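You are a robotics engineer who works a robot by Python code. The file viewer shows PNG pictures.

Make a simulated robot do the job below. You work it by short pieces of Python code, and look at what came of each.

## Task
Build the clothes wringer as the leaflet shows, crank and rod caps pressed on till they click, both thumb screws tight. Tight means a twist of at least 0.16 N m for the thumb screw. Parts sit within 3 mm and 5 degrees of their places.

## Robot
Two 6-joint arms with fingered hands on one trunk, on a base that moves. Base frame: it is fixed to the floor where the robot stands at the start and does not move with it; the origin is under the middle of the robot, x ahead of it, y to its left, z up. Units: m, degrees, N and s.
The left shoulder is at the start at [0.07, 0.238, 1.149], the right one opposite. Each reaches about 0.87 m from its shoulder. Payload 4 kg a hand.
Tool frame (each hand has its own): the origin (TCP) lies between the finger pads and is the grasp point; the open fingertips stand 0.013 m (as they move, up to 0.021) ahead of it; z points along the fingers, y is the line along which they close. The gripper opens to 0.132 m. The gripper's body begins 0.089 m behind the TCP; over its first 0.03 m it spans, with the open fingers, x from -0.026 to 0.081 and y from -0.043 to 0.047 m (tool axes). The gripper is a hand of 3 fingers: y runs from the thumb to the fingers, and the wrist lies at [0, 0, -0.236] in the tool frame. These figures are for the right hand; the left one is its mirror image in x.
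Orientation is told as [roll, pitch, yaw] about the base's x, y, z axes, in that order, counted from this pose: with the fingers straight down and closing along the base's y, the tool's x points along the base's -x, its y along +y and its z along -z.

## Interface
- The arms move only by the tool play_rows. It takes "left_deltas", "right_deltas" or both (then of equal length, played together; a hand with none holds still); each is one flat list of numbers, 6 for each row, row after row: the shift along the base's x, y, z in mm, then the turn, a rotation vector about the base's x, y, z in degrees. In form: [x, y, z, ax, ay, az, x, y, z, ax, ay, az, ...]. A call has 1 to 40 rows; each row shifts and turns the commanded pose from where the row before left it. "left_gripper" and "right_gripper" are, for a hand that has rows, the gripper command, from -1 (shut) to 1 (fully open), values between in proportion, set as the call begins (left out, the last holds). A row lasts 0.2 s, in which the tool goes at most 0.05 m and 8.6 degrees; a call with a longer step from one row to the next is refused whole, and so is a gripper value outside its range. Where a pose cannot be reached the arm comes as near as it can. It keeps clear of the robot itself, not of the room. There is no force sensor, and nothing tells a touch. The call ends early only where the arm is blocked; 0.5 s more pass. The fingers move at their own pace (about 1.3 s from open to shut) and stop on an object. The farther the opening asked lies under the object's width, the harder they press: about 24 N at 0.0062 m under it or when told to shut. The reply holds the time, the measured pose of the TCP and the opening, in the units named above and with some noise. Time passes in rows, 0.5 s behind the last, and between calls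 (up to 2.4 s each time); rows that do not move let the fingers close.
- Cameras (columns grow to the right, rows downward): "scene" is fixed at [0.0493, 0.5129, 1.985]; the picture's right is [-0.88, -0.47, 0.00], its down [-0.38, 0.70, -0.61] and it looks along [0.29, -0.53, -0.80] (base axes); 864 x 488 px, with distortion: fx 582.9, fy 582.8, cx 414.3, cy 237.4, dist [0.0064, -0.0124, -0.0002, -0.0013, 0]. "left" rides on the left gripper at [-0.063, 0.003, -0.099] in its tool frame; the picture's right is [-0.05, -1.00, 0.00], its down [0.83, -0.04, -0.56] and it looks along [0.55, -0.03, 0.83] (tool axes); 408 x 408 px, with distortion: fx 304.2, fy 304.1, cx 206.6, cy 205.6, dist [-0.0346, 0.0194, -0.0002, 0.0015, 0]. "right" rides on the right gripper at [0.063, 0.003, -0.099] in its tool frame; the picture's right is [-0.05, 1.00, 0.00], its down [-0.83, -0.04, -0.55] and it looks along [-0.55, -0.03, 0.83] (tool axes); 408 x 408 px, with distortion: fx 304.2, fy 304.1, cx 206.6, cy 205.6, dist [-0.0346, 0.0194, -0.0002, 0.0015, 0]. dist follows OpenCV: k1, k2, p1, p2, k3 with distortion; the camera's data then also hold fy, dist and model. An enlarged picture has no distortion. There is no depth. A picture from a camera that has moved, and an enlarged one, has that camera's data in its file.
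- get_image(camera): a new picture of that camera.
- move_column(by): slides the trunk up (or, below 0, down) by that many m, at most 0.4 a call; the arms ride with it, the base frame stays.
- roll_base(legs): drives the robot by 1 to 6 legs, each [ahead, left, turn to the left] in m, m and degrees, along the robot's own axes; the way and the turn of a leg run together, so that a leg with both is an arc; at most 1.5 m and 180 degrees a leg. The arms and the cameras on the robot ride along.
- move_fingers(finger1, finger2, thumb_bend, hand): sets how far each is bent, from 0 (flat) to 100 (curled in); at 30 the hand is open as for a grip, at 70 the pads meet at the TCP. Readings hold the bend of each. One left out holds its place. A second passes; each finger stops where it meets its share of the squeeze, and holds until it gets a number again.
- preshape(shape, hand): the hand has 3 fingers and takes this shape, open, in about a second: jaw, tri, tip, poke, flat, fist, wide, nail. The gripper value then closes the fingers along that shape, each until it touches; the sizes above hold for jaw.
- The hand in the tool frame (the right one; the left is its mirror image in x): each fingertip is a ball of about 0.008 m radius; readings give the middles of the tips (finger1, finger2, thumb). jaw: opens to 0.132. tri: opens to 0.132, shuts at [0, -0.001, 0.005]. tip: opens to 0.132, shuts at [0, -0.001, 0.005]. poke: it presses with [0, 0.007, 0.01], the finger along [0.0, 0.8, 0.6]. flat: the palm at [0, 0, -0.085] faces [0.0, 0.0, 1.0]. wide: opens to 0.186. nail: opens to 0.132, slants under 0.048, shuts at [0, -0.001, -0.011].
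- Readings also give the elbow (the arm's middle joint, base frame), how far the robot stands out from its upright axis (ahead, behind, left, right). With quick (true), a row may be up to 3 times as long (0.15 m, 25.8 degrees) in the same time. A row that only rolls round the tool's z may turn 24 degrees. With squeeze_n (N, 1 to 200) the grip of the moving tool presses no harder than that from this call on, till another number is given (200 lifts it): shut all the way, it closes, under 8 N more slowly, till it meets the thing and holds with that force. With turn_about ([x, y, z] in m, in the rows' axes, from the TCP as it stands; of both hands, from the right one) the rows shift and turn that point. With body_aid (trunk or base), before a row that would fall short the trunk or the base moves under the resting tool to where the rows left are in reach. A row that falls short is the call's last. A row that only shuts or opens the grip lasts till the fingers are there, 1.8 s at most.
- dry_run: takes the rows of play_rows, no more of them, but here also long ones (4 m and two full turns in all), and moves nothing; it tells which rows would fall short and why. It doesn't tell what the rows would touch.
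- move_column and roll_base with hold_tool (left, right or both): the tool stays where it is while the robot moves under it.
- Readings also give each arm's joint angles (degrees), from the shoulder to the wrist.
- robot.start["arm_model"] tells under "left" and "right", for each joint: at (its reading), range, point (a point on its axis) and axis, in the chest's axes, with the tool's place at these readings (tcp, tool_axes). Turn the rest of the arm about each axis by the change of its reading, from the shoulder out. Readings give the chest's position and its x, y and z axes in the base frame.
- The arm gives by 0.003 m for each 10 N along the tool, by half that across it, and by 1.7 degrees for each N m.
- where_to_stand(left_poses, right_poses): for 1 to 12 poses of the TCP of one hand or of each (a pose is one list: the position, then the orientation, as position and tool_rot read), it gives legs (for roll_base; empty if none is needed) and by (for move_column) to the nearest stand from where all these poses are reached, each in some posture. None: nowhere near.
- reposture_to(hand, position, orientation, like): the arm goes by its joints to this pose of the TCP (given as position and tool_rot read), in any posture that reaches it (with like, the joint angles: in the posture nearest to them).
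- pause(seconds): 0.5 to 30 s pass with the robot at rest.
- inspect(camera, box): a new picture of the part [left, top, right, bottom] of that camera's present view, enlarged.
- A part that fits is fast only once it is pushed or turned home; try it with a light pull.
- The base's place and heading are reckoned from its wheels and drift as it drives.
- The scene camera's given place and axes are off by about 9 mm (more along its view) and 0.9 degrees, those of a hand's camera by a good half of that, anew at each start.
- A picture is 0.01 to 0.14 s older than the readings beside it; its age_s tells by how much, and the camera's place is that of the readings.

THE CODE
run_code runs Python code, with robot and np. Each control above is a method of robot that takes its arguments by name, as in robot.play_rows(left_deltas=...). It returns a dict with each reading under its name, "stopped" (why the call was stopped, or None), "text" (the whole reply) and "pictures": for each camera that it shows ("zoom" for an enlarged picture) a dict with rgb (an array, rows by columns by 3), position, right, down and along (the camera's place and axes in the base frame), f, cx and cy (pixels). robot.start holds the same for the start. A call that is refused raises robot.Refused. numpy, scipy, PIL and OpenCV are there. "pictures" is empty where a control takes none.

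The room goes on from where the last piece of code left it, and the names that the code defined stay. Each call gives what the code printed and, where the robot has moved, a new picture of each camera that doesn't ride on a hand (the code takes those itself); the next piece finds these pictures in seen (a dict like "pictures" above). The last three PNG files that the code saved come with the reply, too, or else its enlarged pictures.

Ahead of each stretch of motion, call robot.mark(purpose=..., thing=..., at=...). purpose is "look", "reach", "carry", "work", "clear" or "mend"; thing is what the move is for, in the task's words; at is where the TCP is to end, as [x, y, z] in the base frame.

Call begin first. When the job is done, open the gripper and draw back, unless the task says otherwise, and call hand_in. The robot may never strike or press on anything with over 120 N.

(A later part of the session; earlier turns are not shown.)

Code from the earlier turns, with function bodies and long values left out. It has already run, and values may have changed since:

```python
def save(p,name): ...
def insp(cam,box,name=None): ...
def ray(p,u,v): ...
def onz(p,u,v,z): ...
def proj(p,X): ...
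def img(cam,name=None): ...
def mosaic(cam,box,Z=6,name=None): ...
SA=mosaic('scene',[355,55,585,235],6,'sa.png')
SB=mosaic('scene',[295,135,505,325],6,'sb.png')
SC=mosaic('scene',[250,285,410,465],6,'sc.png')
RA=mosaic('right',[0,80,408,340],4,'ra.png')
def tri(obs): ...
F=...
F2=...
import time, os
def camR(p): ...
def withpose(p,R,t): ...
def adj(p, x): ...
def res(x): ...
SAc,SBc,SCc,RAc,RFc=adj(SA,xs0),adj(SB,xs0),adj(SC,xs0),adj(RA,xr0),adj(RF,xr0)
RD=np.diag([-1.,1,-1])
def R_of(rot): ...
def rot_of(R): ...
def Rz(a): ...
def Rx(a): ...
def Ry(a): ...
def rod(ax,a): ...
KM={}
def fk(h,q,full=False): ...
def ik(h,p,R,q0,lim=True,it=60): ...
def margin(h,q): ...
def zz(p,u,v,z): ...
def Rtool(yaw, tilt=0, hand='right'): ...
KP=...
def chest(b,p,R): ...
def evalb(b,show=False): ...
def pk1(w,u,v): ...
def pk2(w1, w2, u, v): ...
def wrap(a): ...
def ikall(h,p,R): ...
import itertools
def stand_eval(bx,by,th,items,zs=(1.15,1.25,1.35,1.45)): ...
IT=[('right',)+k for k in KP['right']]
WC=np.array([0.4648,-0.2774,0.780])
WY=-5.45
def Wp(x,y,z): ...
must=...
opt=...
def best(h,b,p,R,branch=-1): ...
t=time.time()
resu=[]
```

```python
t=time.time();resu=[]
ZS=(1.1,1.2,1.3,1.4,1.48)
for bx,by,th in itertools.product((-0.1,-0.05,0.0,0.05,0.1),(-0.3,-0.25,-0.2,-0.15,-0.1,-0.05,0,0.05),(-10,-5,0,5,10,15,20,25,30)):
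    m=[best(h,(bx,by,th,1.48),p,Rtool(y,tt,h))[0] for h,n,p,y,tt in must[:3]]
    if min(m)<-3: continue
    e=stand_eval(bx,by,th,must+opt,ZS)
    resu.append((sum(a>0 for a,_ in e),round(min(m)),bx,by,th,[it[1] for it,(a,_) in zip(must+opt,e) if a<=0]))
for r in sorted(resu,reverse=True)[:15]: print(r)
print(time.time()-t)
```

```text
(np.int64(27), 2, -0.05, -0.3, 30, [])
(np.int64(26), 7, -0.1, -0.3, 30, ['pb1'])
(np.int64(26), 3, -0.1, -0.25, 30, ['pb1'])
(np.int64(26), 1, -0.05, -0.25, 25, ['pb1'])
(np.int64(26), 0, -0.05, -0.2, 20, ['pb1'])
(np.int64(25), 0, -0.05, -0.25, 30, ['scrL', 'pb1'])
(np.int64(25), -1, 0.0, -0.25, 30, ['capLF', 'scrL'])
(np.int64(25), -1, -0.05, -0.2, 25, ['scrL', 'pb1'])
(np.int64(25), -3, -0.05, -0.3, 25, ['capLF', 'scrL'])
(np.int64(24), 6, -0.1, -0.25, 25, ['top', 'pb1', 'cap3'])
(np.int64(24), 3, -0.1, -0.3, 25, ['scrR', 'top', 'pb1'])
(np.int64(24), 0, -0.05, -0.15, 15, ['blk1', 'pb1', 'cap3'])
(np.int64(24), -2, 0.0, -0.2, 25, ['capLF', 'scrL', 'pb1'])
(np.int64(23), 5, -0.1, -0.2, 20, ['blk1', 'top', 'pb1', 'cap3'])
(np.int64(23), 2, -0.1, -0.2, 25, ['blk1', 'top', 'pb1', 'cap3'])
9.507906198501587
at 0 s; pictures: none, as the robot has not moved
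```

```python
mR=[('right',n,Wp(*p),0,t) for n,p,t in [('capRF',(-.028,-.15,.26),0),('capRB',(.028,-.15,.26),0),('scrR',(0,-.15,.30),0),('pbR',(0,-.15,.15),0),('pegR',(-.078,-.068,.13),0),('crankP',(0,-.19,.1),0)]]
mL=[('right',n,Wp(*p),0,t) for n,p,t in [('capLF',(-.028,.15,.26),0),('capLB',(.028,.15,.26),0),('scrL',(0,.15,.30),0),('pbL',(0,.15,.15),0),('pegL',(-.078,.068,.13),0),('boardP',(-.078,0,.11),0),('topP',(0,0,.25),0)]]
def okstand(bx,by,th):
    for lg in ((0.31,-0.89),(0.425,0.285)):
        v=Rz(th).T@[lg[0]-bx,lg[1]-by,0]
        if abs(v[0])<0.32 and abs(v[1])<0.36: return False
    return True
t=time.time()
for nm,ms,ys in (('R',mR,np.arange(-0.5,0.11,0.05)),('L',mL,np.arange(-0.2,0.41,0.05))):
  for z in (1.2,1.28,1.36):
    resu=[]
    for bx,by,th in itertools.product((-0.1,-0.05,0.0,0.05,0.1,0.15),ys,(-15,-5,5,15,25,35,45)):
        if not okstand(bx,by,th): continue
        m=[]
        for h,n,p,y,tt in ms:
            m.append(best(h,(bx,by,th,z),p,Rtool(y,tt,h))[0])
            if m[-1]<2: break
        if min(m)<2: continue
        e=stand_eval(bx,by,th,opt,(z,))
        resu.append((int(sum(a>2 for a,_ in e)),round(min(m)),bx,round(float(by),2),th,z,[it[1] for it,(a,_) in zip(opt,e) if (a<=2 if nm=='R' else a>2)]))
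    print(nm,z)
    for r in sorted(resu,reverse=True)[:5]: print(r)
print(time.time()-t)
```

```text
R 1.2
(8, 10, 0.05, 0.05, -5, 1.2, ['blk2', 'blk1', 'peg2', 'pb1', 'spr1', 'spr2', 'cap3', 'scr1', 'scr2'])
(8, 9, 0.0, -0.05, 5, 1.2, ['blk2', 'blk1', 'pb2', 'pb1', 'spr2', 'cap3', 'cap4', 'scr1', 'scr2'])
(6, 16, -0.05, 0.05, 5, 1.2, ['blk2', 'blk1', 'top', 'peg1', 'peg2', 'pb1', 'spr1', 'spr2', 'cap3', 'scr1', 'scr2'])
(6, 10, -0.05, -0.0, 5, 1.2, ['blk2', 'blk1', 'top', 'peg1', 'peg2', 'pb1', 'spr1', 'spr2', 'cap3', 'scr1', 'scr2'])
(5, 8, -0.1, -0.1, 15, 1.2, ['blk2', 'blk1', 'top', 'peg2', 'pb2', 'pb1', 'spr1', 'spr2', 'cap3', 'cap4', 'scr1', 'scr2'])
R 1.28
(6, 12, 0.05, 0.05, -5, 1.28, ['blk2', 'blk1', 'top', 'peg1', 'peg2', 'pb1', 'spr1', 'spr2', 'cap3', 'scr1', 'scr2'])
(6, 9, -0.05, -0.0, 5, 1.28, ['blk2', 'blk1', 'top', 'peg1', 'peg2', 'pb1', 'spr1', 'spr2', 'cap3', 'scr1', 'scr2'])
(6, 3, -0.1, -0.1, 15, 1.28, ['blk2', 'blk1', 'top', 'peg1', 'peg2', 'pb1', 'spr1', 'spr2', 'cap3', 'scr1', 'scr2'])
(4, 17, 0.05, 0.1, -5, 1.28, ['blk2', 'blk1', 'top', 'peg1', 'peg2', 'pb1', 'spr1', 'spr2', 'cap3', 'cap4', 'scr1', 'scr2', 'crank'])
(3, 17, -0.05, 0.1, 5, 1.28, ['blk2', 'blk1', 'top', 'peg1', 'peg2', 'pb1', 'spr1', 'spr2', 'cap1', 'cap3', 'cap4', 'scr1', 'scr2', 'crank'])
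R 1.36
(10, 2, 0.05, -0.1, 5, 1.36, ['blk2', 'blk1', 'top', 'pb1', 'spr2', 'cap3', 'scr2'])
(8, 6, -0.1, -0.2, 25, 1.36, ['blk1', 'top', 'peg2', 'pb1', 'spr1', 'spr2', 'cap3', 'scr1', 'scr2'])
(7, 3, -0.05, -0.15, 15, 1.36, ['blk2', 'blk1', 'top', 'peg2', 'pb1', 'spr1', 'spr2', 'cap3', 'scr1', 'scr2'])
(6, 7, 0.0, -0.05, 5, 1.36, ['blk2', 'blk1', 'top', 'peg1', 'peg2', 'pb1', 'spr1', 'spr2', 'cap3', 'scr1', 'scr2'])
(6, 2, 0.05, -0.0, -5, 1.36, ['blk2', 'blk1', 'top', 'peg1', 'peg2', 'pb1', 'spr1', 'spr2', 'cap3', 'scr1', 'scr2'])
L 1.2
(0, 3, -0.1, 0.35, 5, 1.2, [])
L 1.28
(0, 11, 0.05, 0.4, -5, 1.28, [])
(0, 11, -0.05, 0.35, 5, 1.28, [])
(0, 8, -0.05, 0.4, 5, 1.28, [])
(0, 6, 0.05, 0.35, -5, 1.28, [])
(0, 6, -0.05, 0.3, 5, 1.28, [])
L 1.36
(0, 20, 0.0, 0.35, 5, 1.36, [])
(0, 17, -0.1, 0.3, 15, 1.36, [])
(0, 16, 0.1, 0.35, -5, 1.36, [])
(0, 15, 0.0, 0.3, 5, 1.36, [])
(0, 15, -0.1, 0.35, 15, 1.36, [])
3.5215559005737305
at 0 s; pictures: none, as the robot has not moved
```

```python
src=r'''
import numpy as np, cv2
from scipy.optimize import least_squares
from scipy.ndimage import map_coordinates, gaussian_filter
from scipy.spatial.transform import Rotation as Rot
from PIL import Image
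A_=lambda *a: np.array(a,float)
def Tm(R=None,t=(0,0,0)):
    T=np.eye(4); T[:3,3]=t
    if R is not None: T[:3,:3]=R
    return T
def Tx(x): # [mm,mm,mm,deg,deg,deg(rotvec)]
    return Tm(Rot.from_rotvec(np.radians(x[3:6])).as_matrix(),np.array(x[:3],float)/1000)
def xT(T): return np.r_[T[:3,3]*1000,np.degrees(Rot.from_matrix(T[:3,:3]).as_rotvec())]
def ap(T,X): return np.array(X,float)@T[:3,:3].T+T[:3,3]
inv=np.linalg.inv
# primitives, in mm in their own frame
def box(c,s,edge=True,solid=True): return dict(k='box',c=A_(*c)/1e3,h=A_(*s)/2e3,edge=edge,solid=solid,T=np.eye(4))
def cyl(a,b,r,sil=True,ca=False,cb=False,solid=True): return dict(k='cyl',a=A_(*a)/1e3,b=A_(*b)/1e3,r=r/1e3,sil=sil,ca=ca,cb=cb,solid=solid,T=np.eye(4))
def circ(c,r,ax=(0,0,1)): return dict(k='circ',c=A_(*c)/1e3,r=r/1e3,ax=A_(*ax),solid=False,T=np.eye(4))
def seg(a,b,n=10): return dict(k='seg',a=A_(*a)/1e3,b=A_(*b)/1e3,n=n,solid=False,T=np.eye(4))
def place(ps,T): return [dict(p,T=T@p['T']) for p in ps]
def occ(ps): return [dict(p,edge=False,sil=False,ca=False,cb=False) for p in ps if p['solid']]
def _basis(ax):
    ax=ax/np.linalg.norm(ax); u=np.cross(ax,[0,1,0] if abs(ax[1])<0.8 else [0,0,1]); u/=np.linalg.norm(u); return u,np.cross(ax,u)
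_ang=np.linspace(0,2*np.pi,28,endpoint=False)
def _circ(c,ax,r):
    u,v=_basis(ax); C=np.cos(_ang)[:,None];S=np.sin(_ang)[:,None]; return c+r*(C*u+S*v),-S*u+C*v
def _seg(a,b,n):
    t=((np.arange(n)+0.5)/n*0.9+0.05)[:,None]; return a+t*(b-a),np.tile((b-a)/np.linalg.norm(b-a),(n,1))
_BE=[(i,sa,sb) for i in range(3) for sa in (-1,1) for sb in (-1,1)]
def samples(ps,cam):
    P=[];D=[];I=[]
    for n,p in enumerate(ps):
        T=p['T'];L=[]
        if p['k']=='box' and p['edge']:
            for i,sa,sb in _BE:
                s=np.zeros(3);s[(i+1)%3]=sa;s[(i+2)%3]=sb;e=np.zeros(3);e[i]=1
                L.append(_seg(p['c']+(s-e)*p['h'],p['c']+(s+e)*p['h'],10))
        elif p['k']=='cyl':
            a,b,r=p['a'],p['b'],p['r'];ax=(b-a)/np.linalg.norm(b-a)
            if p['sil']:
                v=T[:3,:3].T@(cam-T[:3,3])-a;v-=ax*(v@ax);d=np.linalg.norm(v);v/=d;w=np.cross(ax,v);k=min(r/d,0.999)
                for s in (-1,1):
                    o=r*(k*v+s*np.sqrt(1-k*k)*w); L.append(_seg(a+o,b+o,14))
            if p['ca']: L.append(_circ(a,ax,r))
            if p['cb']: L.append(_circ(b,ax,r))
        elif p['k']=='circ': L.append(_circ(p['c'],p['ax'],p['r']))
        elif p['k']=='seg': L.append(_seg(p['a'],p['b'],p['n']))
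        for X,d in L: P.append(ap(T,X));D.append(d@T[:3,:3].T);I.append(np.full(len(X),n))
    return np.vstack(P),np.vstack(D),np.concatenate(I)
def visible(ps,cam,P,eps=0.00025):
    vis=np.ones(len(P),bool)
    for p in ps:
        if not p['solid']: continue
        Ti=inv(p['T']);o=ap(Ti,cam);d=ap(Ti,P)-o
        with np.errstate(all='ignore'):
            if p['k']=='box':
                t1=(p['c']-p['h']+eps-o)/d;t2=(p['c']+p['h']-eps-o)/d
                lo=np.minimum(t1,t2).max(1);hi=np.maximum(t1,t2).min(1)
            else:
                L=np.linalg.norm(p['b']-p['a']);ax=(p['b']-p['a'])/L;o=o-p['a']
                oa=o@ax;da=d@ax;op=o-oa*ax;dp=d-da[:,None]*ax
                a=(dp*dp).sum(1);b=dp@op;c=op@op-(p['r']-eps)**2;q=b*b-a*c
                s=np.sqrt(q);t1=(eps-oa)/da;t2=(L-eps-oa)/da
                lo=np.maximum((-b-s)/a,np.minimum(t1,t2));hi=np.minimum((-b+s)/a,np.maximum(t1,t2))
            vis&=~((lo<hi)&(lo<1)&(hi>0))
    return vis
def pj(p,Tc,X):
    c=(np.array(X,float)-Tc[:3,3])@Tc[:3,:3]; return np.stack([p['f']*c[...,0]/c[...,2]+p['cx'],p['f']*c[...,1]/c[...,2]+p['cy']],-1),c[...,2]
def measure(p,Tc,ps,rad,minr=2.5,thr=2.5):
    if 'g' not in p: p['g']=[gaussian_filter(np.sqrt(p['rgb'][...,i].astype(np.float32)+8)*20,0.9) for i in range(3)]
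    P,D,I=samples(ps,Tc[:3,3]);uv,z=pj(p,Tc,P);t=pj(p,Tc,P+D*1e-4)[0]-uv;t/=np.linalg.norm(t,axis=1)[:,None]+1e-12
    n=np.stack([-t[:,1],t[:,0]],1);H,W=p['rgb'].shape[:2]
    ok=(z>0.02)&(uv[:,0]>5)&(uv[:,0]<W-6)&(uv[:,1]>5)&(uv[:,1]<H-6)&visible(ps,Tc[:3,3],P)
    for m in p.get('mask',[]): ok&=~((uv[:,0]>m[0])&(uv[:,0]<m[2])&(uv[:,1]>m[1])&(uv[:,1]<m[3]))
    i=np.where(ok)[0]
    if len(i)==0: return i,uv[i],n[i],z[i]
    R=np.maximum(rad/1e3*p['f']/z[i],minr);K=int(min(np.ceil(R.max()),80))+2;s=np.arange(-K,K+0.1,0.5)
    G=0
    for g in p['g']:
        v=0
        for o in (-2,0,2):
            X=uv[i,None,:]+s[None,:,None]*n[i,None,:]+o*t[i,None,:]
            v=v+map_coordinates(g,[X[...,1],X[...,0]],order=1,mode='nearest')/3
        G=G+np.gradient(v,0.5,axis=1)**2
    G=np.sqrt(G/3);pk=np.zeros_like(G,bool);pk[:,1:-1]=(G[:,1:-1]>=G[:,2:])&(G[:,1:-1]>G[:,:-2])
    sc=np.where(pk&(np.abs(s)[None]<=R[:,None])&(G>thr),np.sqrt(G)*np.exp(-0.7*(s[None]/R[:,None])**2),0)
    j=sc.argmax(1).clip(1,len(s)-2);a=np.arange(len(i));good=sc[a,j]>0
    den=G[a,j-1]-2*G[a,j]+G[a,j+1];off=s[j]+0.25*(G[a,j-1]-G[a,j+1])/np.where(np.abs(den)>1e-6,den,-1)
    m=uv[i]+off[:,None]*n[i]
    return i[good],m[good],n[i][good],z[i][good]
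def efit(fun,x0,sig,rads=(3,2,1.2,0.7,0.5),extra=None,verbose=True,spx=0.7):
    """fun(x)->[(pic,Tcam,prims)]; sig: prior sigma (0 = fixed); extra(x)->more residuals"""
    x0=np.array(x0,float);sig=np.array(sig,float)*np.ones(len(x0));fr=sig>0;x=x0.copy()
    def full(y): z=x0.copy();z[fr]=y;return z
    for rad in rads:
        ms=[measure(p,Tc,ps,rad) for p,Tc,ps in fun(x)]
        def raw(z):
            return [((pj(p,Tc,samples(ps,Tc[:3,3])[0][m[0]])[0]-m[1])*m[2]).sum(1) for (p,Tc,ps),m in zip(fun(z),ms)]
        def ex(z): return np.r_[((z-x0)[fr]/sig[fr]),extra(z) if extra else []]
        c=np.concatenate([np.maximum(rad*0.3/1e3*v[0]['f']/m[3],0.8) for v,m in zip(fun(x),ms)])
        r0=np.concatenate(raw(x));e0=ex(x);J=[];Je=[]
        for k in np.where(fr)[0]:
            z=x.copy();z[k]+=0.01;J.append((np.concatenate(raw(z))-r0)/0.01);Je.append((ex(z)-e0)/0.01)
        J=np.array(J).T;Je=np.array(Je).T;d=np.zeros(fr.sum())
        for it in range(15):
            r=r0+J@d;w=1/(1+(r/c)**2)**1.5/(spx*3)**2
            Hh=J.T@(J*w[:,None])+Je.T@Je;d=-np.linalg.solve(Hh,J.T@(w*r0)+Je.T@e0)
        x[fr]+=d
    sd=np.zeros(len(x));sd[fr]=np.sqrt(np.diag(inv(Hh)))
    if verbose: print('fit n,med px:',[(len(r),round(float(np.median(np.abs(r))),2) if len(r) else None) for r in raw(x)])
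    return x,sd
def overlay(p,Tc,ps,name=None,pad=25,size=900,col=(255,0,255),crop=None,extra=()):
    P,D,I=samples(ps,Tc[:3,3]);uv,z=pj(p,Tc,P);H,W=p['rgb'].shape[:2]
    ok=visible(ps,Tc[:3,3],P)&(z>0.02)&(uv[:,0]>0)&(uv[:,0]<W)&(uv[:,1]>0)&(uv[:,1]<H);uv=uv[ok]
    if crop is None: crop=[max(0,uv[:,0].min()-pad),max(0,uv[:,1].min()-pad),min(W,uv[:,0].max()+pad),min(H,uv[:,1].max()+pad)]
    x0,y0,x1,y1=[int(v) for v in crop];s=size/max(x1-x0,y1-y0)
    im=cv2.warpAffine(p['rgb'],np.array([[s,0,-x0*s],[0,s,-y0*s]]),(int((x1-x0)*s),int((y1-y0)*s)),flags=cv2.INTER_CUBIC if s>1 else cv2.INTER_LINEAR)
    for u in uv: cv2.circle(im,(int((u[0]-x0)*s*16),int((u[1]-y0)*s*16)),16,col,-1,cv2.LINE_AA,4)
    for X in extra:
        u=pj(p,Tc,X)[0];cv2.drawMarker(im,(int(round((u[0]-x0)*s)),int(round((u[1]-y0)*s))),(0,255,255),cv2.MARKER_CROSS,11,1)
    if name: Image.fromarray(im).save(name)
    return im
def sheet(ims,name,cols=None):
    cols=cols or len(ims);rows=[ims[i:i+cols] for i in range(0,len(ims),cols)];out=[]
    for r in rows:
        h=max(i.shape[0] for i in r);out.append(np.hstack([np.pad(i,((0,h-i.shape[0]),(0,4),(0,0))) for i in r]))
    w=max(o.shape[1] for o in out);Image.fromarray(np.vstack([np.pad(o,((0,4),(0,w-o.shape[1]),(0,0))) for o in out])).save(name)
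'''
open('ef.py','w').write(src); exec(src)
def Tcam(p): return Tm(camR(p),p['position'])
TW=Tm(Rz(WY),WC)
BN=['rx','ry','rr','hs','tr','ht','px','py','pr','ph','pinr','pinh','hx','hy','hz','hr','ped']
BD=dict(zip(BN,[28,150,6,210,3.5,236,-78,100,9,106,3.5,118,41,115,21.3,6,58]))
def m_base(d=None,hexes=True):
    d=d or BD;ps=[box((-28,0,9),(164,344,18),edge=False)]
    for sy in (-1,1):
        ps.append(box((0,sy*d['ry'],(18+d['ped'])/2),(88,28,d['ped']-18),edge=False))
        for sx in (-1,1):
            x,y=sx*d['rx'],sy*d['ry']
            ps+=[cyl((x,y,d['ped']),(x,y,d['hs']-0.5),d['rr'],ca=True,cb=True),cyl((x,y,d['hs']),(x,y,d['ht']-2),d['tr'])]
            if hexes:
                for k in range(6):
                    a,b=np.radians([60*k,60*k+60]);c=A_(sx*d['hx'],sy*d['hy'],d['hz'])
                    ps.append(seg(c+d['hr']*A_(np.cos(a),np.sin(a),0),c+d['hr']*A_(np.cos(b),np.sin(b),0),3))
        x,y=d['px'],sy*d['py']
        ps+=[cyl((x,y,18),(x,y,d['ph']-0.5),d['pr'],cb=True,ca=True),cyl((x,y,d['ph']),(x,y,d['pinh']-2),d['pinr'])]
    return ps
TS=inv(TW)@Tcam(SBc);TR=inv(TW)@Tcam(RAc)
sheet([overlay(SB,TS,m_base()),overlay(RA,TR,m_base())],'o.png')
```

```text
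at 0 s; pictures: o.png
```

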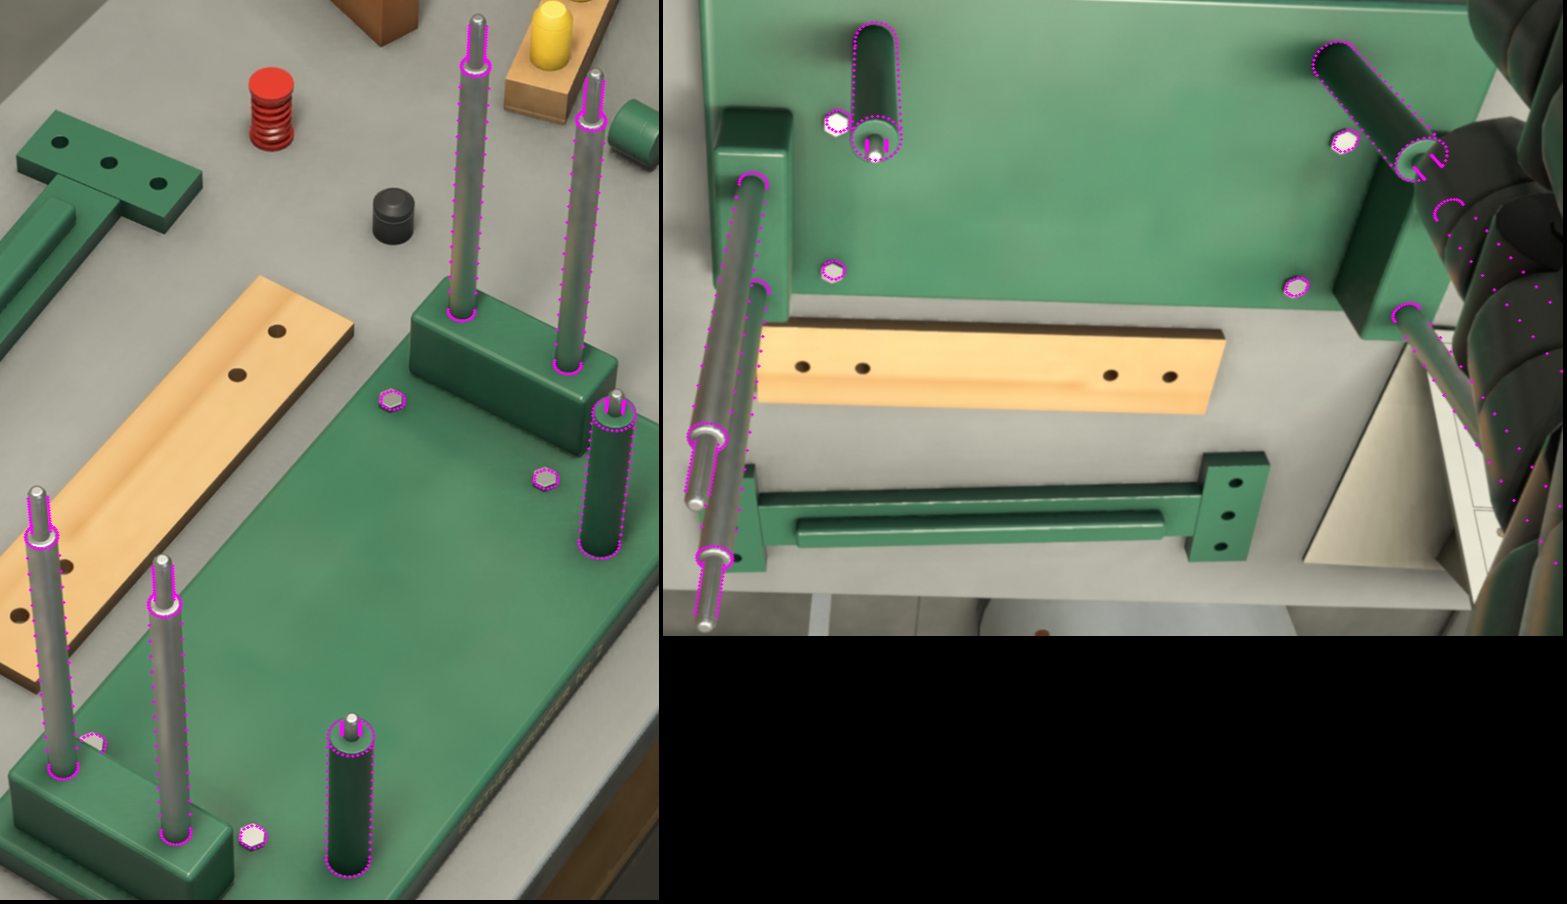

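```python
RA['mask']=[(1455,100,1700,1100),(0,300,140,1100)]
def fun(x):
    d=dict(zip(BN,x[12:])); ps=m_base(d)
    return [(SB,Tx(x[:6])@TS,ps),(RA,Tx(x[6:12])@TR,ps)]
sig=np.r_[[3]*3,[.5]*3,[3]*3,[.5]*3,[1]*len(BN)]; sig[12+1]=0; sig[12+BN.index('ht')]=0; sig[12+BN.index('pinh')]=0;sig[12+BN.index('ped')]=0
x,sd=efit(fun,np.r_[np.zeros(12),[BD[k] for k in BN]],sig,rads=(1.5,1.2,0.8,0.6,0.5))
print(x[:12],sd[:12]); print({k:(round(a,2),round(b,2)) for k,a,b in zip(BN,x[12:].tolist(),sd[12:].tolist())})
BD=dict(zip(BN,x[12:])); TS=Tx(x[:6])@TS; TR=Tx(x[6:12])@TR
def atW(p,T): return withpose(p,T[:3,:3],T[:3,3])
sa,sb,sc,ra=atW(SA,TS),atW(SB,TS),atW(SC,TS),atW(RA,TR)
def t2(*o): X,r=tri(o); return np.round(X*1000,1),r
for k,(a,b) in F.items(): print(k,*t2((sb,*a),(ra,*b)))
for k,(a,b) in F2.items(): print(k,*t2((sa,*a),(ra,*b)))
print('table',t2((sa,604,619),(ra,316,556)),t2((sa,419,541),(ra,365,722)),t2((sa,853,794),(ra,323,236)))
```

```text
fit n,med px: [(629, 0.23), (399, 0.32)]
[ 1.0289 -1.4532 -2.9446 -0.0608 -0.0859 -0.0639 -0.232   1.1355 -0.8067  0.2925  0.0267 -0.0807] [0.5284 0.8106 1.1293 0.074  0.0621 0.0362 0.283  0.1398 0.3739 0.0518 0.1181 0.0499]
{'rx': (28.02, 0.06), 'ry': (150.0, 0.0), 'rr': (5.9, 0.05), 'hs': (209.65, 0.37), 'tr': (3.43, 0.06), 'ht': (236.0, 0.0), 'px': (-78.12, 0.14), 'py': (100.04, 0.09), 'pr': (8.68, 0.07), 'ph': (106.38, 0.37), 'pinr': (3.46, 0.09), 'pinh': (118.0, 0.0), 'hx': (40.79, 0.15), 'hy': (114.82, 0.17), 'hz': (22.39, 0.31), 'hr': (6.05, 0.12), 'ped': (58.0, 0.0)}
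tipRB [  28.  -149.9  234.1] [0.12, 0.12]
tipRF [ -28.2 -150.   234.5] [0.15, 0.15]
shRB [  27.6 -149.9  208.5] [0.37, 0.37]
shRF [ -28.  -150.4  207.6] [0.29, 0.29]
pinR [ -78.  -100.2  117.3] [0.18, 0.18]
hexRB [  41.9 -114.9   21. ] [0.24, 0.24]
hexRF [ -40.3 -115.2   21.4] [0.17, 0.17]
hexLF [-40.3 115.   21.5] [0.19, 0.19]
hexLB [ 41.1 114.5  22.4] [0.49, 0.49]
bh1 [ 114.3 -129.6    7.4] [0.33, 0.33]
bh2 [114.1 -97.3   7.3] [0.17, 0.17]
bh3 [112.9  37.7   8.2] [0.05, 0.05]
bh4 [113.5  70.6   7.8] [0.23, 0.23]
tbLF [191.7 124.9   9.7] [0.21, 0.21]
tbLM [219.8 126.9   9.3] [0.39, 0.39]
tbRB [ 269.7 -169.5    9.6] [0.65, 0.65]
spr1 [ 194.2 -241.5   32.8] [0.43, 0.43]
cap1 [ 109.  -220.9   19.4] [1.95, 1.95]
cap2 [ -25.7 -282.5   21.8] [1.35, 1.35]
blk1a [ 246.1 -358.6   86.7] [0.32, 0.32]
blk1b [ 194.2 -340.4   85.7] [0.26, 0.26]
peg1 [ 100.5 -347.1   48.6] [0.89, 0.89]
peg2 [ 113.6 -396.8   49. ] [0.98, 0.98]
pb2a [ -69.3 -312.8   19.7] [0.08, 0.08]
cap3 [ 209.2 -425.8   13.6] [2.31, 2.31]
table (array([  79.4, -328.5,   -0.9]), [0.38, 0.38]) (array([ 183.9, -324.5,   -2.1]), [0.19, 0.19]) (array([ -75.9, -295.1,    0.8]), [0.12, 0.12])
at 0 s; pictures: none, as the robot has not moved
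```

```python
SS=mosaic('scene',[250,55,585,465],6)
ss=atW(SS,TS)
def Tp(x,y,yaw=0,z=0): return Tm(Rz(yaw),(x/1e3,y/1e3,z/1e3))
def zW(p,u,v,z): return np.round(onz(p,u,v,z/1e3)*1e3,1)
print('blk1 top corners',[zW(sa,u,v,88) for u,v in ((319,310),(356,293),(399,330),(362,349),(378,364),(416,345),(461,384),(421,403))])
print('blk2',[zW(sa,u,v,88) for u,v in ((945,395),(934,370),(906,397),(972,428))],zW(sa,885,535,0))
print('pb1',[zW(sa,u,v,19) for u,v in ((422,242),(461,229),(539,322),(501,338),(454,249),(507,311))])
print('pb2',[zW(ra,u,v,19) for u,v in ((66,169),(62,226),(296,309),(305,250),(102,212),(261,270))],zW(ra,-10,245,10))
print('board',[zW(sb,u,v,8) for u,v in ((656,296),(751,345),(425,711),(325,656))])
print('top',[zW(sb,u,v,10) for u,v in ((446,127),(596,189),(557,238),(407,175),(450,159),(500,180),(551,201),(131,616),(185,642),(446,193),(512,219))])
print('rack',[zW(sa,u,v,18) for u,v in ((546,574),(608,587),(722,331))])
print('crank',[zW(sa,u,v,z) for u,v,z in ((668,618,13),(703,643,13),(792,563,12),(878,610,12))])
print('white',[zW(sc,u,v,31) for u,v in ((680,92),(92,792),(158,713))],'blue',[zW(sc,u,v,31) for u,v in ((850,195),(232,978),(338,845))])
```

```text
blk1 top corners [array([ 261.5, -351.2,   88. ]), array([ 253.7, -371.7,   88. ]), array([ 221.4, -360.8,   88. ]), array([ 228.5, -339.4,   88. ]), array([ 216.2, -334.7,   88. ]), array([ 208.7, -356.4,   88. ]), array([ 175.7, -345.1,   88. ]), array([ 184.1, -323.2,   88. ])]
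blk2 [array([ -18.1, -467.9,   88. ]), array([  -5.4, -480.7,   88. ]), array([  -3.5, -456.3,   88. ]), array([ -39.5, -454.6,   88. ])] [  -5.  -455.9    0. ]
pb1 [array([ 293.9, -494.2,   19. ]), array([ 282.8, -514.6,   19. ]), array([ 209.6, -475. ,   19. ]), array([ 219.1, -453.6,   19. ]), array([ 277. , -498.9,   19. ]), array([ 227.8, -473. ,   19. ])]
pb2 [array([-104.8, -373.8,   19. ]), array([ -83.4, -381.8,   19. ]), array([ -53.5, -303.4,   19. ]), array([ -77.5, -295.2,   19. ]), array([ -89.3, -365.7,   19. ]), array([ -68.9, -313.2,   19. ])] [ -71.  -416.8   10. ]
board [array([ 140. , -153.8,    8. ]), array([  86.9, -153.3,    8. ]), array([86.5, 95.4,  8. ]), array([139. ,  96.2,   8. ])]
top [array([ 284.4, -186. ,   10. ]), array([ 201.2, -192.8,   10. ]), array([ 198. , -156.5,   10. ]), array([ 280.6, -149.9,   10. ]), array([ 270. , -169.9,   10. ]), array([ 242.2, -172. ,   10. ]), array([ 214.2, -174.4,   10. ]), array([219.8, 127. ,  10. ]), array([191.8, 124.9,  10. ]), array([ 258.2, -150.8,   10. ]), array([ 222.5, -154.6,   10. ])]
rack [array([ 109.8, -322.3,   18. ]), array([  80.5, -331.5,   18. ]), array([ 129.1, -522.9,   18. ])]
crank [array([  48.2, -334.3,   13. ]), array([  25.9, -329.3,   13. ]), array([  18.1, -401.3,   12. ]), array([ -31.9, -396.6,   12. ])]
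white [array([ -0.7, 219.3,  31. ]), array([ -1.9, 553.4,  31. ]), array([ -1.7, 520. ,  31. ])] blue [array([-81.8, 219.5,  31. ]), array([-83. , 574.1,  31. ]), array([-83.1, 520.5,  31. ])]
at 0 s; pictures: 103_zoom.png, 104_zoom.png, 105_zoom.png
```

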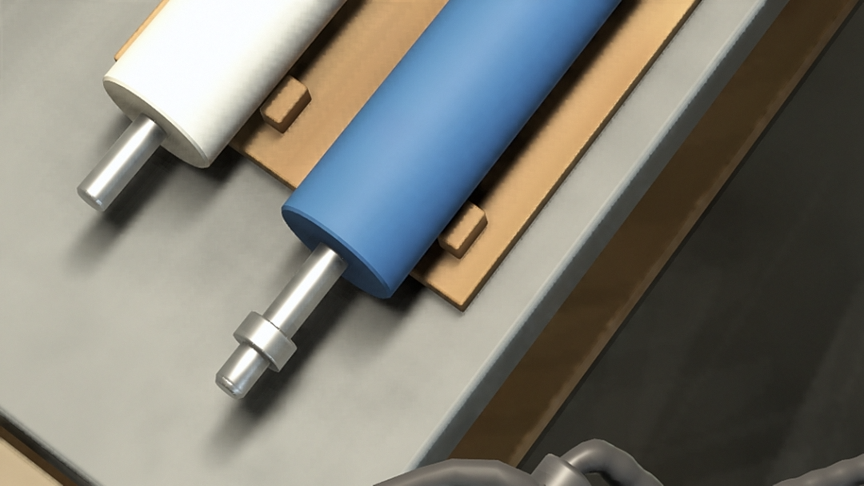

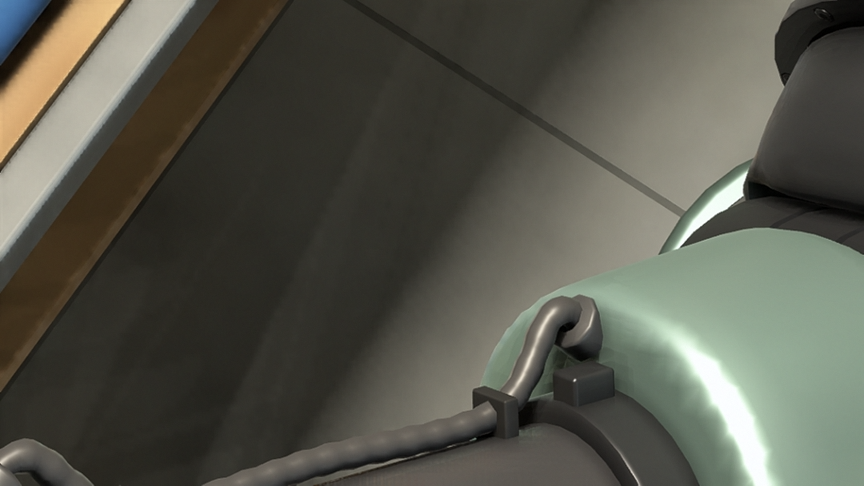

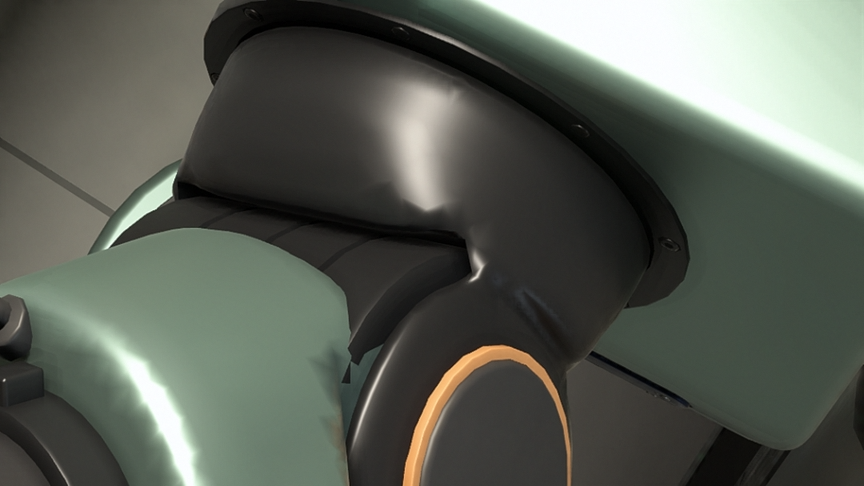

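```python
def nopic(): Image.fromarray(np.zeros((8,8,3),np.uint8)).save('n.png')
DM=dict(bL=82,bW=24,bH=88,bS=13,bD=48,bh=6.5, pL=82,pW=24,pH=19,ph=6.5, dL=250,dW=53,dH=8,dh=4,d2=67.5, tL=83,tW=36,tH=10,th=4,tB=36, sr=9.5,sH=34,cr=9,cH=17,gr=8.5,gH=44,kr=14,k0=58,k1=72,RR=24,RL=268,Rz=31,Ra=6,Re=167)
def m_blk(d=DM):
    w=(d['bL']-d['bS'])/2
    ps=[box((s*(d['bS']+w)/2,0,d['bH']/2),(w,d['bW'],d['bH'])) for s in (-1,1)]+[box((0,0,(d['bH']-d['bD'])/2),(d['bS']+1,d['bW'],d['bH']-d['bD']),edge=False)]
    ps+=[seg((-5,s*d['bW']/2,d['bH']-d['bD']),(5,s*d['bW']/2,d['bH']-d['bD']),5) for s in (-1,1)]
    return ps+[circ((s*28,0,d['bH']),d['bh']) for s in (-1,1)]
def m_pb(d=DM): return [box((0,0,d['pH']/2),(d['pL'],d['pW'],d['pH']))]+[circ((s*28,0,d['pH']),d['ph']) for s in (-1,1)]
def m_board(d=DM): return [box((0,0,d['dH']/2),(d['dW'],d['dL'],d['dH']))]+[circ((0,y,d['dH']),d['dh']) for y in (-100,100,-d['d2'],d['d2'])]
def m_top(d=DM): return [box((0,s*150,d['tH']/2),(d['tL'],d['tW'],d['tH'])) for s in (-1,1)]+[box((0,0,d['tH']/2),(d['tB'],300-d['tW'],d['tH']),edge=False),box((0,0,15),(13,220,10),edge=False)]+[circ((x,s*150,d['tH']),d['th']) for s in (-1,1) for x in (-28,0,28)]
def m_spr(d=DM): return [cyl((0,0,d['sH']-2.5),(0,0,d['sH']),d['sr'],sil=False,cb=True),cyl((0,0,0),(0,0,3),d['sr'],sil=False,ca=True),cyl((0,0,3),(0,0,d['sH']-2.5),d['sr']-0.7,sil=False)]
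def m_cap(d=DM): return [cyl((0,0,0),(0,0,d['cH']),d['cr'],ca=True)]
def m_peg(d=DM): return [cyl((0,0,0),(0,0,d['gH']-18),d['gr'],ca=True)]
def m_scr(d=DM): return [cyl((0,0,d['k0']),(0,0,d['k1']),d['kr'],ca=True,cb=True)]
def m_rol(d=DM,blue=False):
    return [cyl((0,-d['RL']/2,0),(0,d['RL']/2,0),d['RR'],ca=True,cb=True),cyl((0,d['RL']/2,0),(0,d['Re'],0),d['Ra'],cb=True),cyl((0,-d['Re'],0),(0,-d['RL']/2,0),d['Ra'],ca=not blue)]
PARTS=dict(blk1=[m_blk,218.7,-347.5,-19.8,0],blk2=[m_blk,-46,-466.8,-2.5,0],pb1=[m_pb,252,-485,-28,0],pb2=[m_pb,-79,-339.5,69,0],board=[m_board,113.4,-29.2,0.2,0],top=[m_top,231,-22.5,4.3,0],
 spr1=[m_spr,194,-241,0,0],spr2=[m_spr,45,-528,0,0],cap1=[m_cap,110,-222,0,0],cap2=[m_cap,-24,-285,0,0],cap3=[m_cap,207,-424,0,0],peg1=[m_peg,101,-347,0,18],peg2=[m_peg,114,-397,0,18],scr1=[m_scr,125,-440,0,0],scr2=[m_scr,138,-490,0,0],white=[m_rol,-1.3,386.5,0.2,31],blue=[m_rol,-82.3,386.5,0.2,31])
for k,u,v,z in (('spr2',869,416,0),('cap1',431,728,0),('cap2',745,765,0),('cap3',487,410,0),('peg1',591,551,18),('peg2',622,481,18),('scr1',652,416,18)): 
    PARTS[k][1:3]=zW(sa,u,v,z)[:2]; print(k,PARTS[k][1:3])
a=np.array(PARTS['peg1'][1:3]);b=np.array(PARTS['peg2'][1:3]);c=np.array(PARTS['scr1'][1:3]);PARTS['scr2'][1:3]=c+(c-a)/2
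print(t2((sa,657,347),(dict(position=np.r_[c/1e3,0.5],along=A_(0,0,-1),right=A_(1,0,0),down=A_(0,-1,0),f=1,cx=0,cy=0),0,0)))
def m_parts(P=None,d=DM,only=None):
    P=P or PARTS; return sum([place(v[0](d),Tp(*v[1:])) for k,v in P.items() if only is None or k in only],[])
sheet([overlay(SA,TS,m_parts(),size=1300,crop=[250,200,1050,850])],'o.png')
```

```text
spr2 [np.float64(43.6), np.float64(-527.9)]
cap1 [np.float64(109.0), np.float64(-220.7)]
cap2 [np.float64(-25.1), np.float64(-283.4)]
cap3 [np.float64(206.6), np.float64(-422.2)]
peg1 [np.float64(100.1), np.float64(-347.9)]
peg2 [np.float64(113.3), np.float64(-398.5)]
scr1 [np.float64(125.5), np.float64(-447.5)]
(array([ 125.9, -447.3,   62.4]), [0.4, 0.4])
at 0 s; pictures: o.png
```

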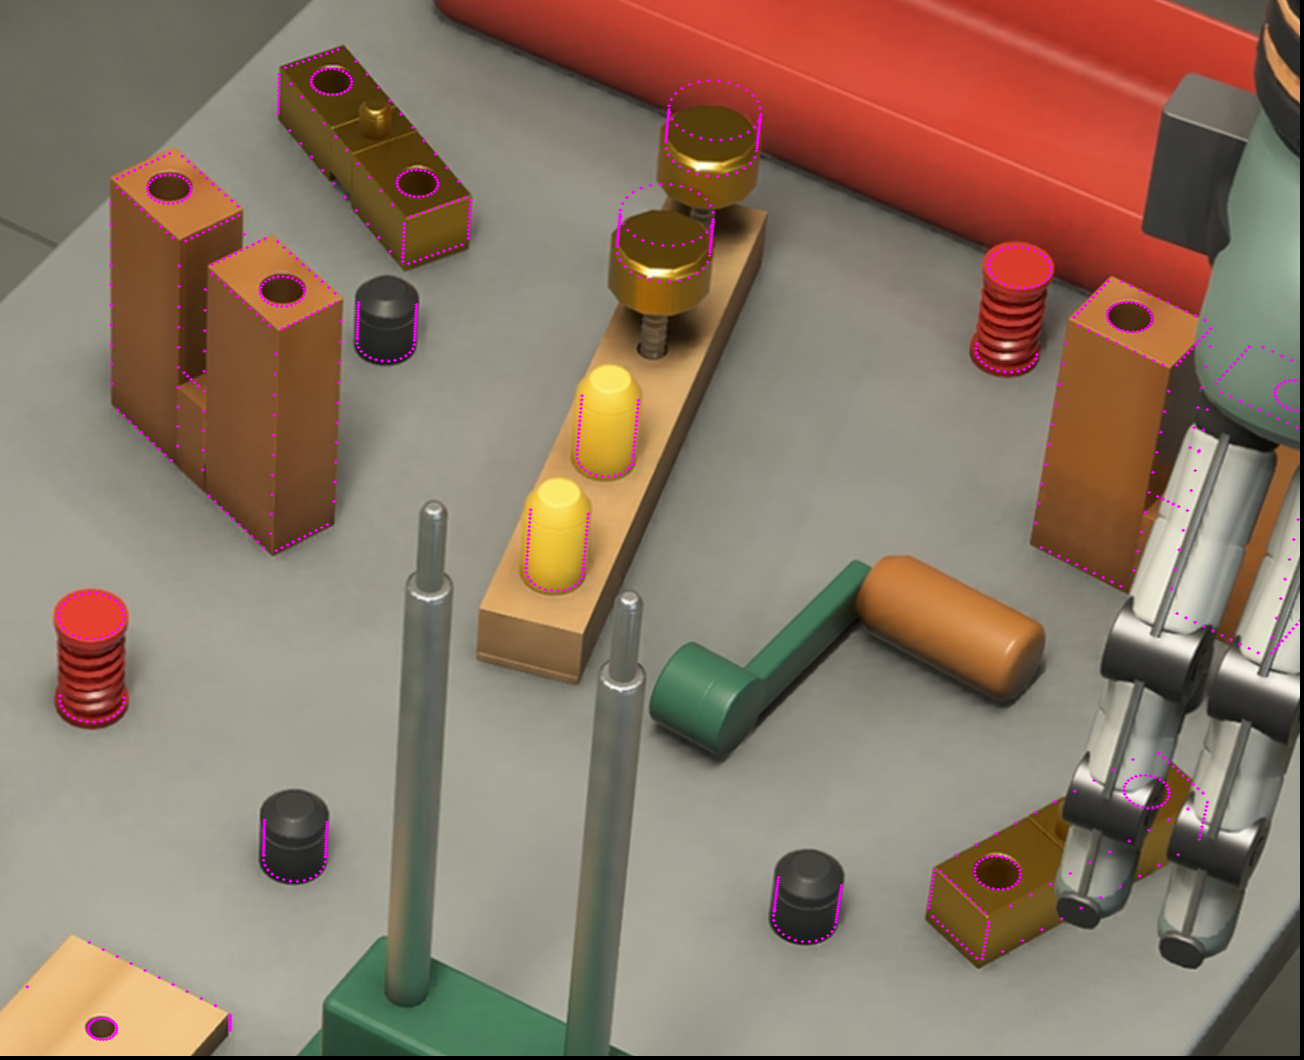

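```python
DM.update(k0=46,k1=60,kr=15,cr=9.5,gr=9.5,sr=10)
def ssmask(b): return [b[0]+630,b[1],b[2]+630,b[3]]
SS['mask']=[ssmask((985,0,1400,500)),ssmask((950,480,1400,620)),ssmask((895,580,1100,800)),(0,0,380,1180)]
PK=list(PARTS);DK=[k for k in DM if k not in('cH','gH','tB')]
BK=[k for k in BN]
def unpack(x):
    i=12;d=dict(zip(BK,x[i:i+len(BK)]));i+=len(BK);dm=dict(DM,**dict(zip(DK,x[i:i+len(DK)])));i+=len(DK)
    P={k:[PARTS[k][0],*x[i+3*j:i+3*j+3],dm['Rz'] if k in('white','blue') else PARTS[k][4]] for j,k in enumerate(PK)}
    return d,dm,P
def fun(x):
    d,dm,P=unpack(x); ps=m_base(d)+m_parts(P,dm)
    return [(SS,Tx(x[:6])@TS,ps),(RA,Tx(x[6:12])@TR,ps)]
x0=np.r_[np.zeros(12),[BD[k] for k in BK],[DM[k] for k in DK],np.ravel([PARTS[k][1:4] for k in PK])]
sig=np.r_[[3]*3,[.5]*3,[3]*3,[.5]*3,[0 if k in('ry','ht','pinh') else 1 for k in BK],[2]*len(DK),np.ravel([[3,3,0 if k[:3] in('spr','cap','peg','scr') else 2] for k in PK])]
t=time.time();x,sd=efit(fun,x0,sig,rads=(2,1.5,1.0,0.7,0.5));print(time.time()-t)
BD,DM,PARTS=unpack(x);TS=Tx(x[:6])@TS; TR=Tx(x[6:12])@TR
print(x[:12]);print({k:round(float(v),1) for k,v in BD.items()});print({k:round(float(v),1) for k,v in DM.items()})
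for k,v in PARTS.items(): print(k,np.round(v[1:],1))
print('TW by scene',xT(Tcam(SS)@inv(TS)),'by hand',xT(Tcam(RA)@inv(TR)))
sheet([overlay(RA,TR,m_parts()+m_base(),size=1400)],'o.png')
```

```text
fit n,med px: [(2373, 0.2), (1363, 0.34)]
16.30404281616211
[ 0.5462 -1.0041 -0.6518 -0.125  -0.0616 -0.0742  0.1105 -0.0123  0.9518 -0.0345 -0.2345  0.0137]
{'rx': 28.0, 'ry': 150.0, 'rr': 5.9, 'hs': 209.8, 'tr': 3.4, 'ht': 236.0, 'px': -78.0, 'py': 100.1, 'pr': 8.6, 'ph': 106.4, 'pinr': 3.5, 'pinh': 118.0, 'hx': 40.9, 'hy': 114.8, 'hz': 23.4, 'hr': 6.1, 'ped': 58.6}
{'bL': 83.6, 'bW': 23.8, 'bH': 89.4, 'bS': 13.8, 'bD': 48.4, 'bh': 6.4, 'pL': 83.3, 'pW': 23.6, 'pH': 21.3, 'ph': 6.5, 'dL': 249.7, 'dW': 53.7, 'dH': 9.0, 'dh': 3.9, 'd2': 67.4, 'tL': 83.9, 'tW': 35.8, 'tH': 11.1, 'th': 4.0, 'tB': 36.0, 'sr': 10.9, 'sH': 35.2, 'cr': 9.7, 'cH': 17.0, 'gr': 9.9, 'gH': 44.0, 'kr': 15.4, 'k0': 46.4, 'k1': 61.0, 'RR': 23.9, 'RL': 268.9, 'Rz': 31.3, 'Ra': 6.2, 'Re': 166.6}
blk1 [ 218.4 -348.6  -19.9    0. ]
blk2 [ -46.6 -466.2   -3.4    0. ]
pb1 [ 250.9 -485.4  -28.3    0. ]
pb2 [ -79.7 -338.2   69.     0. ]
board [113.7 -29.6   0.2   0. ]
top [230.5 -22.8   4.3   0. ]
spr1 [ 193.6 -241.3    0.     0. ]
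spr2 [  43.8 -528.6    0.     0. ]
cap1 [ 109.5 -221.6    0.     0. ]
cap2 [ -24.8 -283.9    0.     0. ]
cap3 [ 206.2 -422.6    0.     0. ]
peg1 [ 100.5 -348.4    0.    18. ]
peg2 [ 113.4 -399.     0.    18. ]
scr1 [ 125.7 -448.5    0.     0. ]
scr2 [ 138.6 -498.9    0.     0. ]
white [ -0.9 386.3  -0.   31.3]
blue [-82.1 386.3  -0.   31.3]
TW by scene [ 468.2858 -270.1332  781.0956    0.4176   -0.1515   -5.539 ] by hand [ 460.6721 -278.4957  777.9689   -0.3119    0.6822   -5.2301]
at 0 s; pictures: o.png
```

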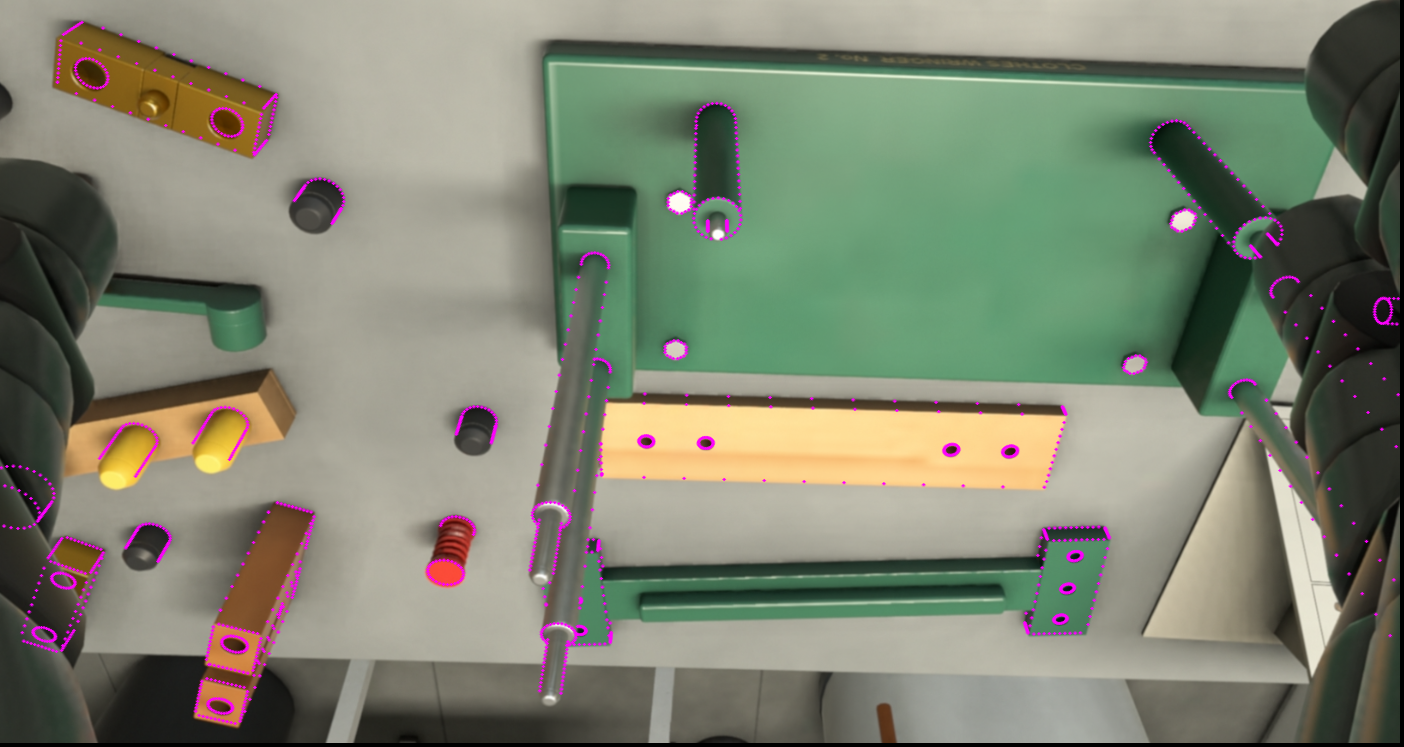

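```python
TW=Tm(Rz(-5.4),(0.4640,-0.2765,0.7795))
def G(x,y,z,yaw,tilt=0,hand='right'): return Tm(Rtool(yaw,tilt,hand),(x/1e3,y/1e3,z/1e3))   # pose in the wringer frame
def bestT(h,b,T):
    T=TW@T; return best(h,b,T[:3,3],T[:3,:3])
def bestq(h,b,T):
    m,q=bestT(h,b,T); return round(m),None if q is None else np.round(q).astype(int).tolist()
P2=[G(218,-349,68,70,35),G(218,-349,160,70,35),G(-47,-466,68,86.6,35),G(-47,-466,200,86.6,35),G(0,150,325,90,35),G(0,150,126,90,35),G(0,-150,325,90,35),G(0,-150,126,90,35)]
def search(h,poses,xs,ys,ths,zs,n=8,free=False):
    out=[]
    for bx,by,th in itertools.product(xs,ys,ths):
        if not okstand(bx,by,th): continue
        for z in ([None] if free else zs):
            m=[]
            for T in poses:
                m.append(max(bestT(h,(bx,by,th,zz_),T)[0] for zz_ in (zs if free else [z])))
                if m[-1]<-10: break
            out.append((round(min(m),1),len(m),round(float(bx),2),round(float(by),2),th,z,np.round(m).astype(int).tolist()))
    for o in sorted(out,key=lambda o:(o[0] if o[0]>-10 else -10,o[1]),reverse=True)[:n]: print(o)
search('right',P2,np.arange(-0.15,0.16,0.05),np.arange(-0.45,0.11,0.05),range(-15,46,10),(1.15,1.25,1.35,1.45))
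nopic()
```

```text
(-99, 5, -0.1, -0.45, 5, 1.15, [28, 18, 31, 22, -99])
(np.float64(-10.7), 5, -0.1, -0.4, 5, 1.15, [21, 18, 37, 39, -11])
(-99, 5, -0.05, -0.45, -5, 1.15, [25, 15, 11, 0, -99])
(np.float64(-24.5), 5, -0.05, -0.45, -5, 1.25, [14, 25, 17, 9, -25])
(np.float64(-21.4), 5, -0.05, -0.45, 5, 1.35, [3, 34, 40, 32, -21])
(np.float64(-22.5), 5, -0.05, -0.4, -5, 1.15, [25, 15, 15, 5, -23])
(np.float64(-21.7), 5, -0.05, -0.35, -5, 1.15, [20, 16, 17, 6, -22])
(np.float64(-35.1), 5, 0.0, -0.45, -15, 1.25, [15, 14, 6, -6, -35])
at 0 s; pictures: n.png
```

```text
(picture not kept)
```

```python
def search(h,poses,xs,ys,ths,zs,n=8,free=False):
    out=[]
    for bx,by,th in itertools.product(xs,ys,ths):
        if not okstand(bx,by,th): continue
        for z in ([None] if free else zs):
            m=[]
            for T in poses:
                m.append(max((bestT(h,(bx,by,th,zz_),T)[0],zz_) for zz_ in (zs if free else [z])))
                if m[-1][0]<-5: break
            if m[-1][0]<-5: continue
            out.append((round(float(min(m)[0]),1),round(float(bx),2),round(float(by),2),th,z,[round(a) for a,b in m],[b for a,b in m] if free else ''))
    for o in sorted(out,key=lambda o:o[0],reverse=True)[:n]: print(o)
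search('right',P2,np.arange(-0.15,0.16,0.05),np.arange(-0.45,0.11,0.05),range(-15,46,10),(1.15,1.25,1.35,1.45),free=True)
print('tilt45');P2b=[G(218,-349,68,70,45),G(218,-349,160,70,45),G(-47,-466,68,86.6,45),G(-47,-466,200,86.6,45),G(0,150,325,90,45),G(0,150,126,90,45),G(0,-150,325,90,45),G(0,-150,126,90,45)]
search('right',P2b,np.arange(-0.15,0.16,0.05),np.arange(-0.45,0.11,0.05),range(-15,46,10),(1.15,1.25,1.35,1.45),4)
print('lean back');P2c=[G(195,-340,68,-20,45),G(195,-340,160,-20,45),G(-72,-465,68,-3,45),G(-72,-465,200,-3,45),G(-25,150,325,0,45),G(-25,150,126,0,45),G(-25,-150,325,0,45),G(-25,-150,126,0,45)]
search('right',P2c,np.arange(-0.3,0.16,0.05),np.arange(-0.45,0.11,0.05),range(-15,46,10),(1.15,1.25,1.35,1.45),4)
nopic()
```

```text
(11.4, -0.15, -0.35, 25, None, [16, 18, 35, 11, 16, 17, 31, 44], [1.15, 1.15, 1.35, 1.45, 1.45, 1.35, 1.45, 1.45])
(9.2, -0.05, -0.2, 15, None, [14, 12, 29, 38, 9, 17, 35, 44], [1.15, 1.25, 1.35, 1.45, 1.45, 1.45, 1.45, 1.35])
(7.6, -0.15, -0.45, 25, None, [29, 30, 48, 21, 8, 8, 20, 37], [1.15, 1.25, 1.45, 1.45, 1.45, 1.25, 1.45, 1.45])
(5.3, -0.05, -0.25, 15, None, [23, 23, 38, 22, 5, 12, 31, 42], [1.15, 1.25, 1.35, 1.45, 1.45, 1.45, 1.45, 1.45])
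(4.6, -0.1, -0.3, 15, None, [20, 19, 45, 42, 5, 10, 21, 38], [1.15, 1.25, 1.35, 1.45, 1.45, 1.45, 1.45, 1.45])
(-0.0, -0.1, -0.35, 15, None, [24, 25, 46, 39, 0, 7, 16, 37], [1.15, 1.25, 1.35, 1.45, 1.45, 1.45, 1.45, 1.45])
(-1.9, -0.15, -0.45, 15, None, [16, 22, 49, 46, -2, -2, 14, 26], [1.15, 1.15, 1.25, 1.35, 1.35, 1.15, 1.45, 1.35])
(-3.4, -0.1, -0.4, 15, None, [27, 25, 47, 40, -3, 0, 12, 30], [1.25, 1.25, 1.45, 1.45, 1.45, 1.35, 1.45, 1.45])
tilt45
lean back
at 0 s; pictures: n.png
```

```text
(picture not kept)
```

```python
def P2f(t): return [G(0,150,320,90,t),G(0,150,131,90,t),G(0,-150,320,90,t),G(0,-150,131,90,t),G(-47,-466,73,86.6,t),G(-47,-466,200,86.6,t),G(218,-349,73,70,t),G(218,-349,160,70,t)]
t=time.time()
search('right',P2f(27),np.arange(-0.15,0.11,0.025),np.arange(-0.45,-0.1,0.025),range(5,41,5),(1.25,1.47),6,free=True)
print('fixed');search('right',P2f(27),np.arange(-0.15,0.11,0.025),np.arange(-0.45,-0.1,0.025),range(5,41,5),(1.33,1.38),6)
print(time.time()-t);nopic()
```

```text
(7.8, -0.1, -0.3, 20, None, [8, 12, 23, 40, 29, 17, 11, 22], [1.47, 1.47, 1.47, 1.47, 1.47, 1.47, 1.25, 1.25])
(7.3, -0.15, -0.42, 25, None, [8, 7, 15, 37, 48, 27, 15, 25], [1.47, 1.25, 1.47, 1.47, 1.47, 1.47, 1.25, 1.25])
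(6.0, -0.15, -0.45, 25, None, [6, 6, 14, 34, 52, 31, 20, 25], [1.47, 1.25, 1.47, 1.47, 1.47, 1.47, 1.25, 1.25])
(5.3, -0.1, -0.32, 20, None, [5, 10, 19, 39, 37, 11, 22, 22], [1.47, 1.47, 1.47, 1.47, 1.47, 1.47, 1.25, 1.25])
(4.3, -0.15, -0.4, 25, None, [9, 9, 17, 40, 43, 23, 4, 25], [1.47, 1.25, 1.47, 1.47, 1.47, 1.47, 1.25, 1.25])
(3.3, -0.12, -0.37, 20, None, [4, 3, 13, 36, 43, 33, 13, 23], [1.47, 1.25, 1.47, 1.47, 1.47, 1.47, 1.25, 1.25])
fixed
12.54555606842041
at 0 s; pictures: n.png
```

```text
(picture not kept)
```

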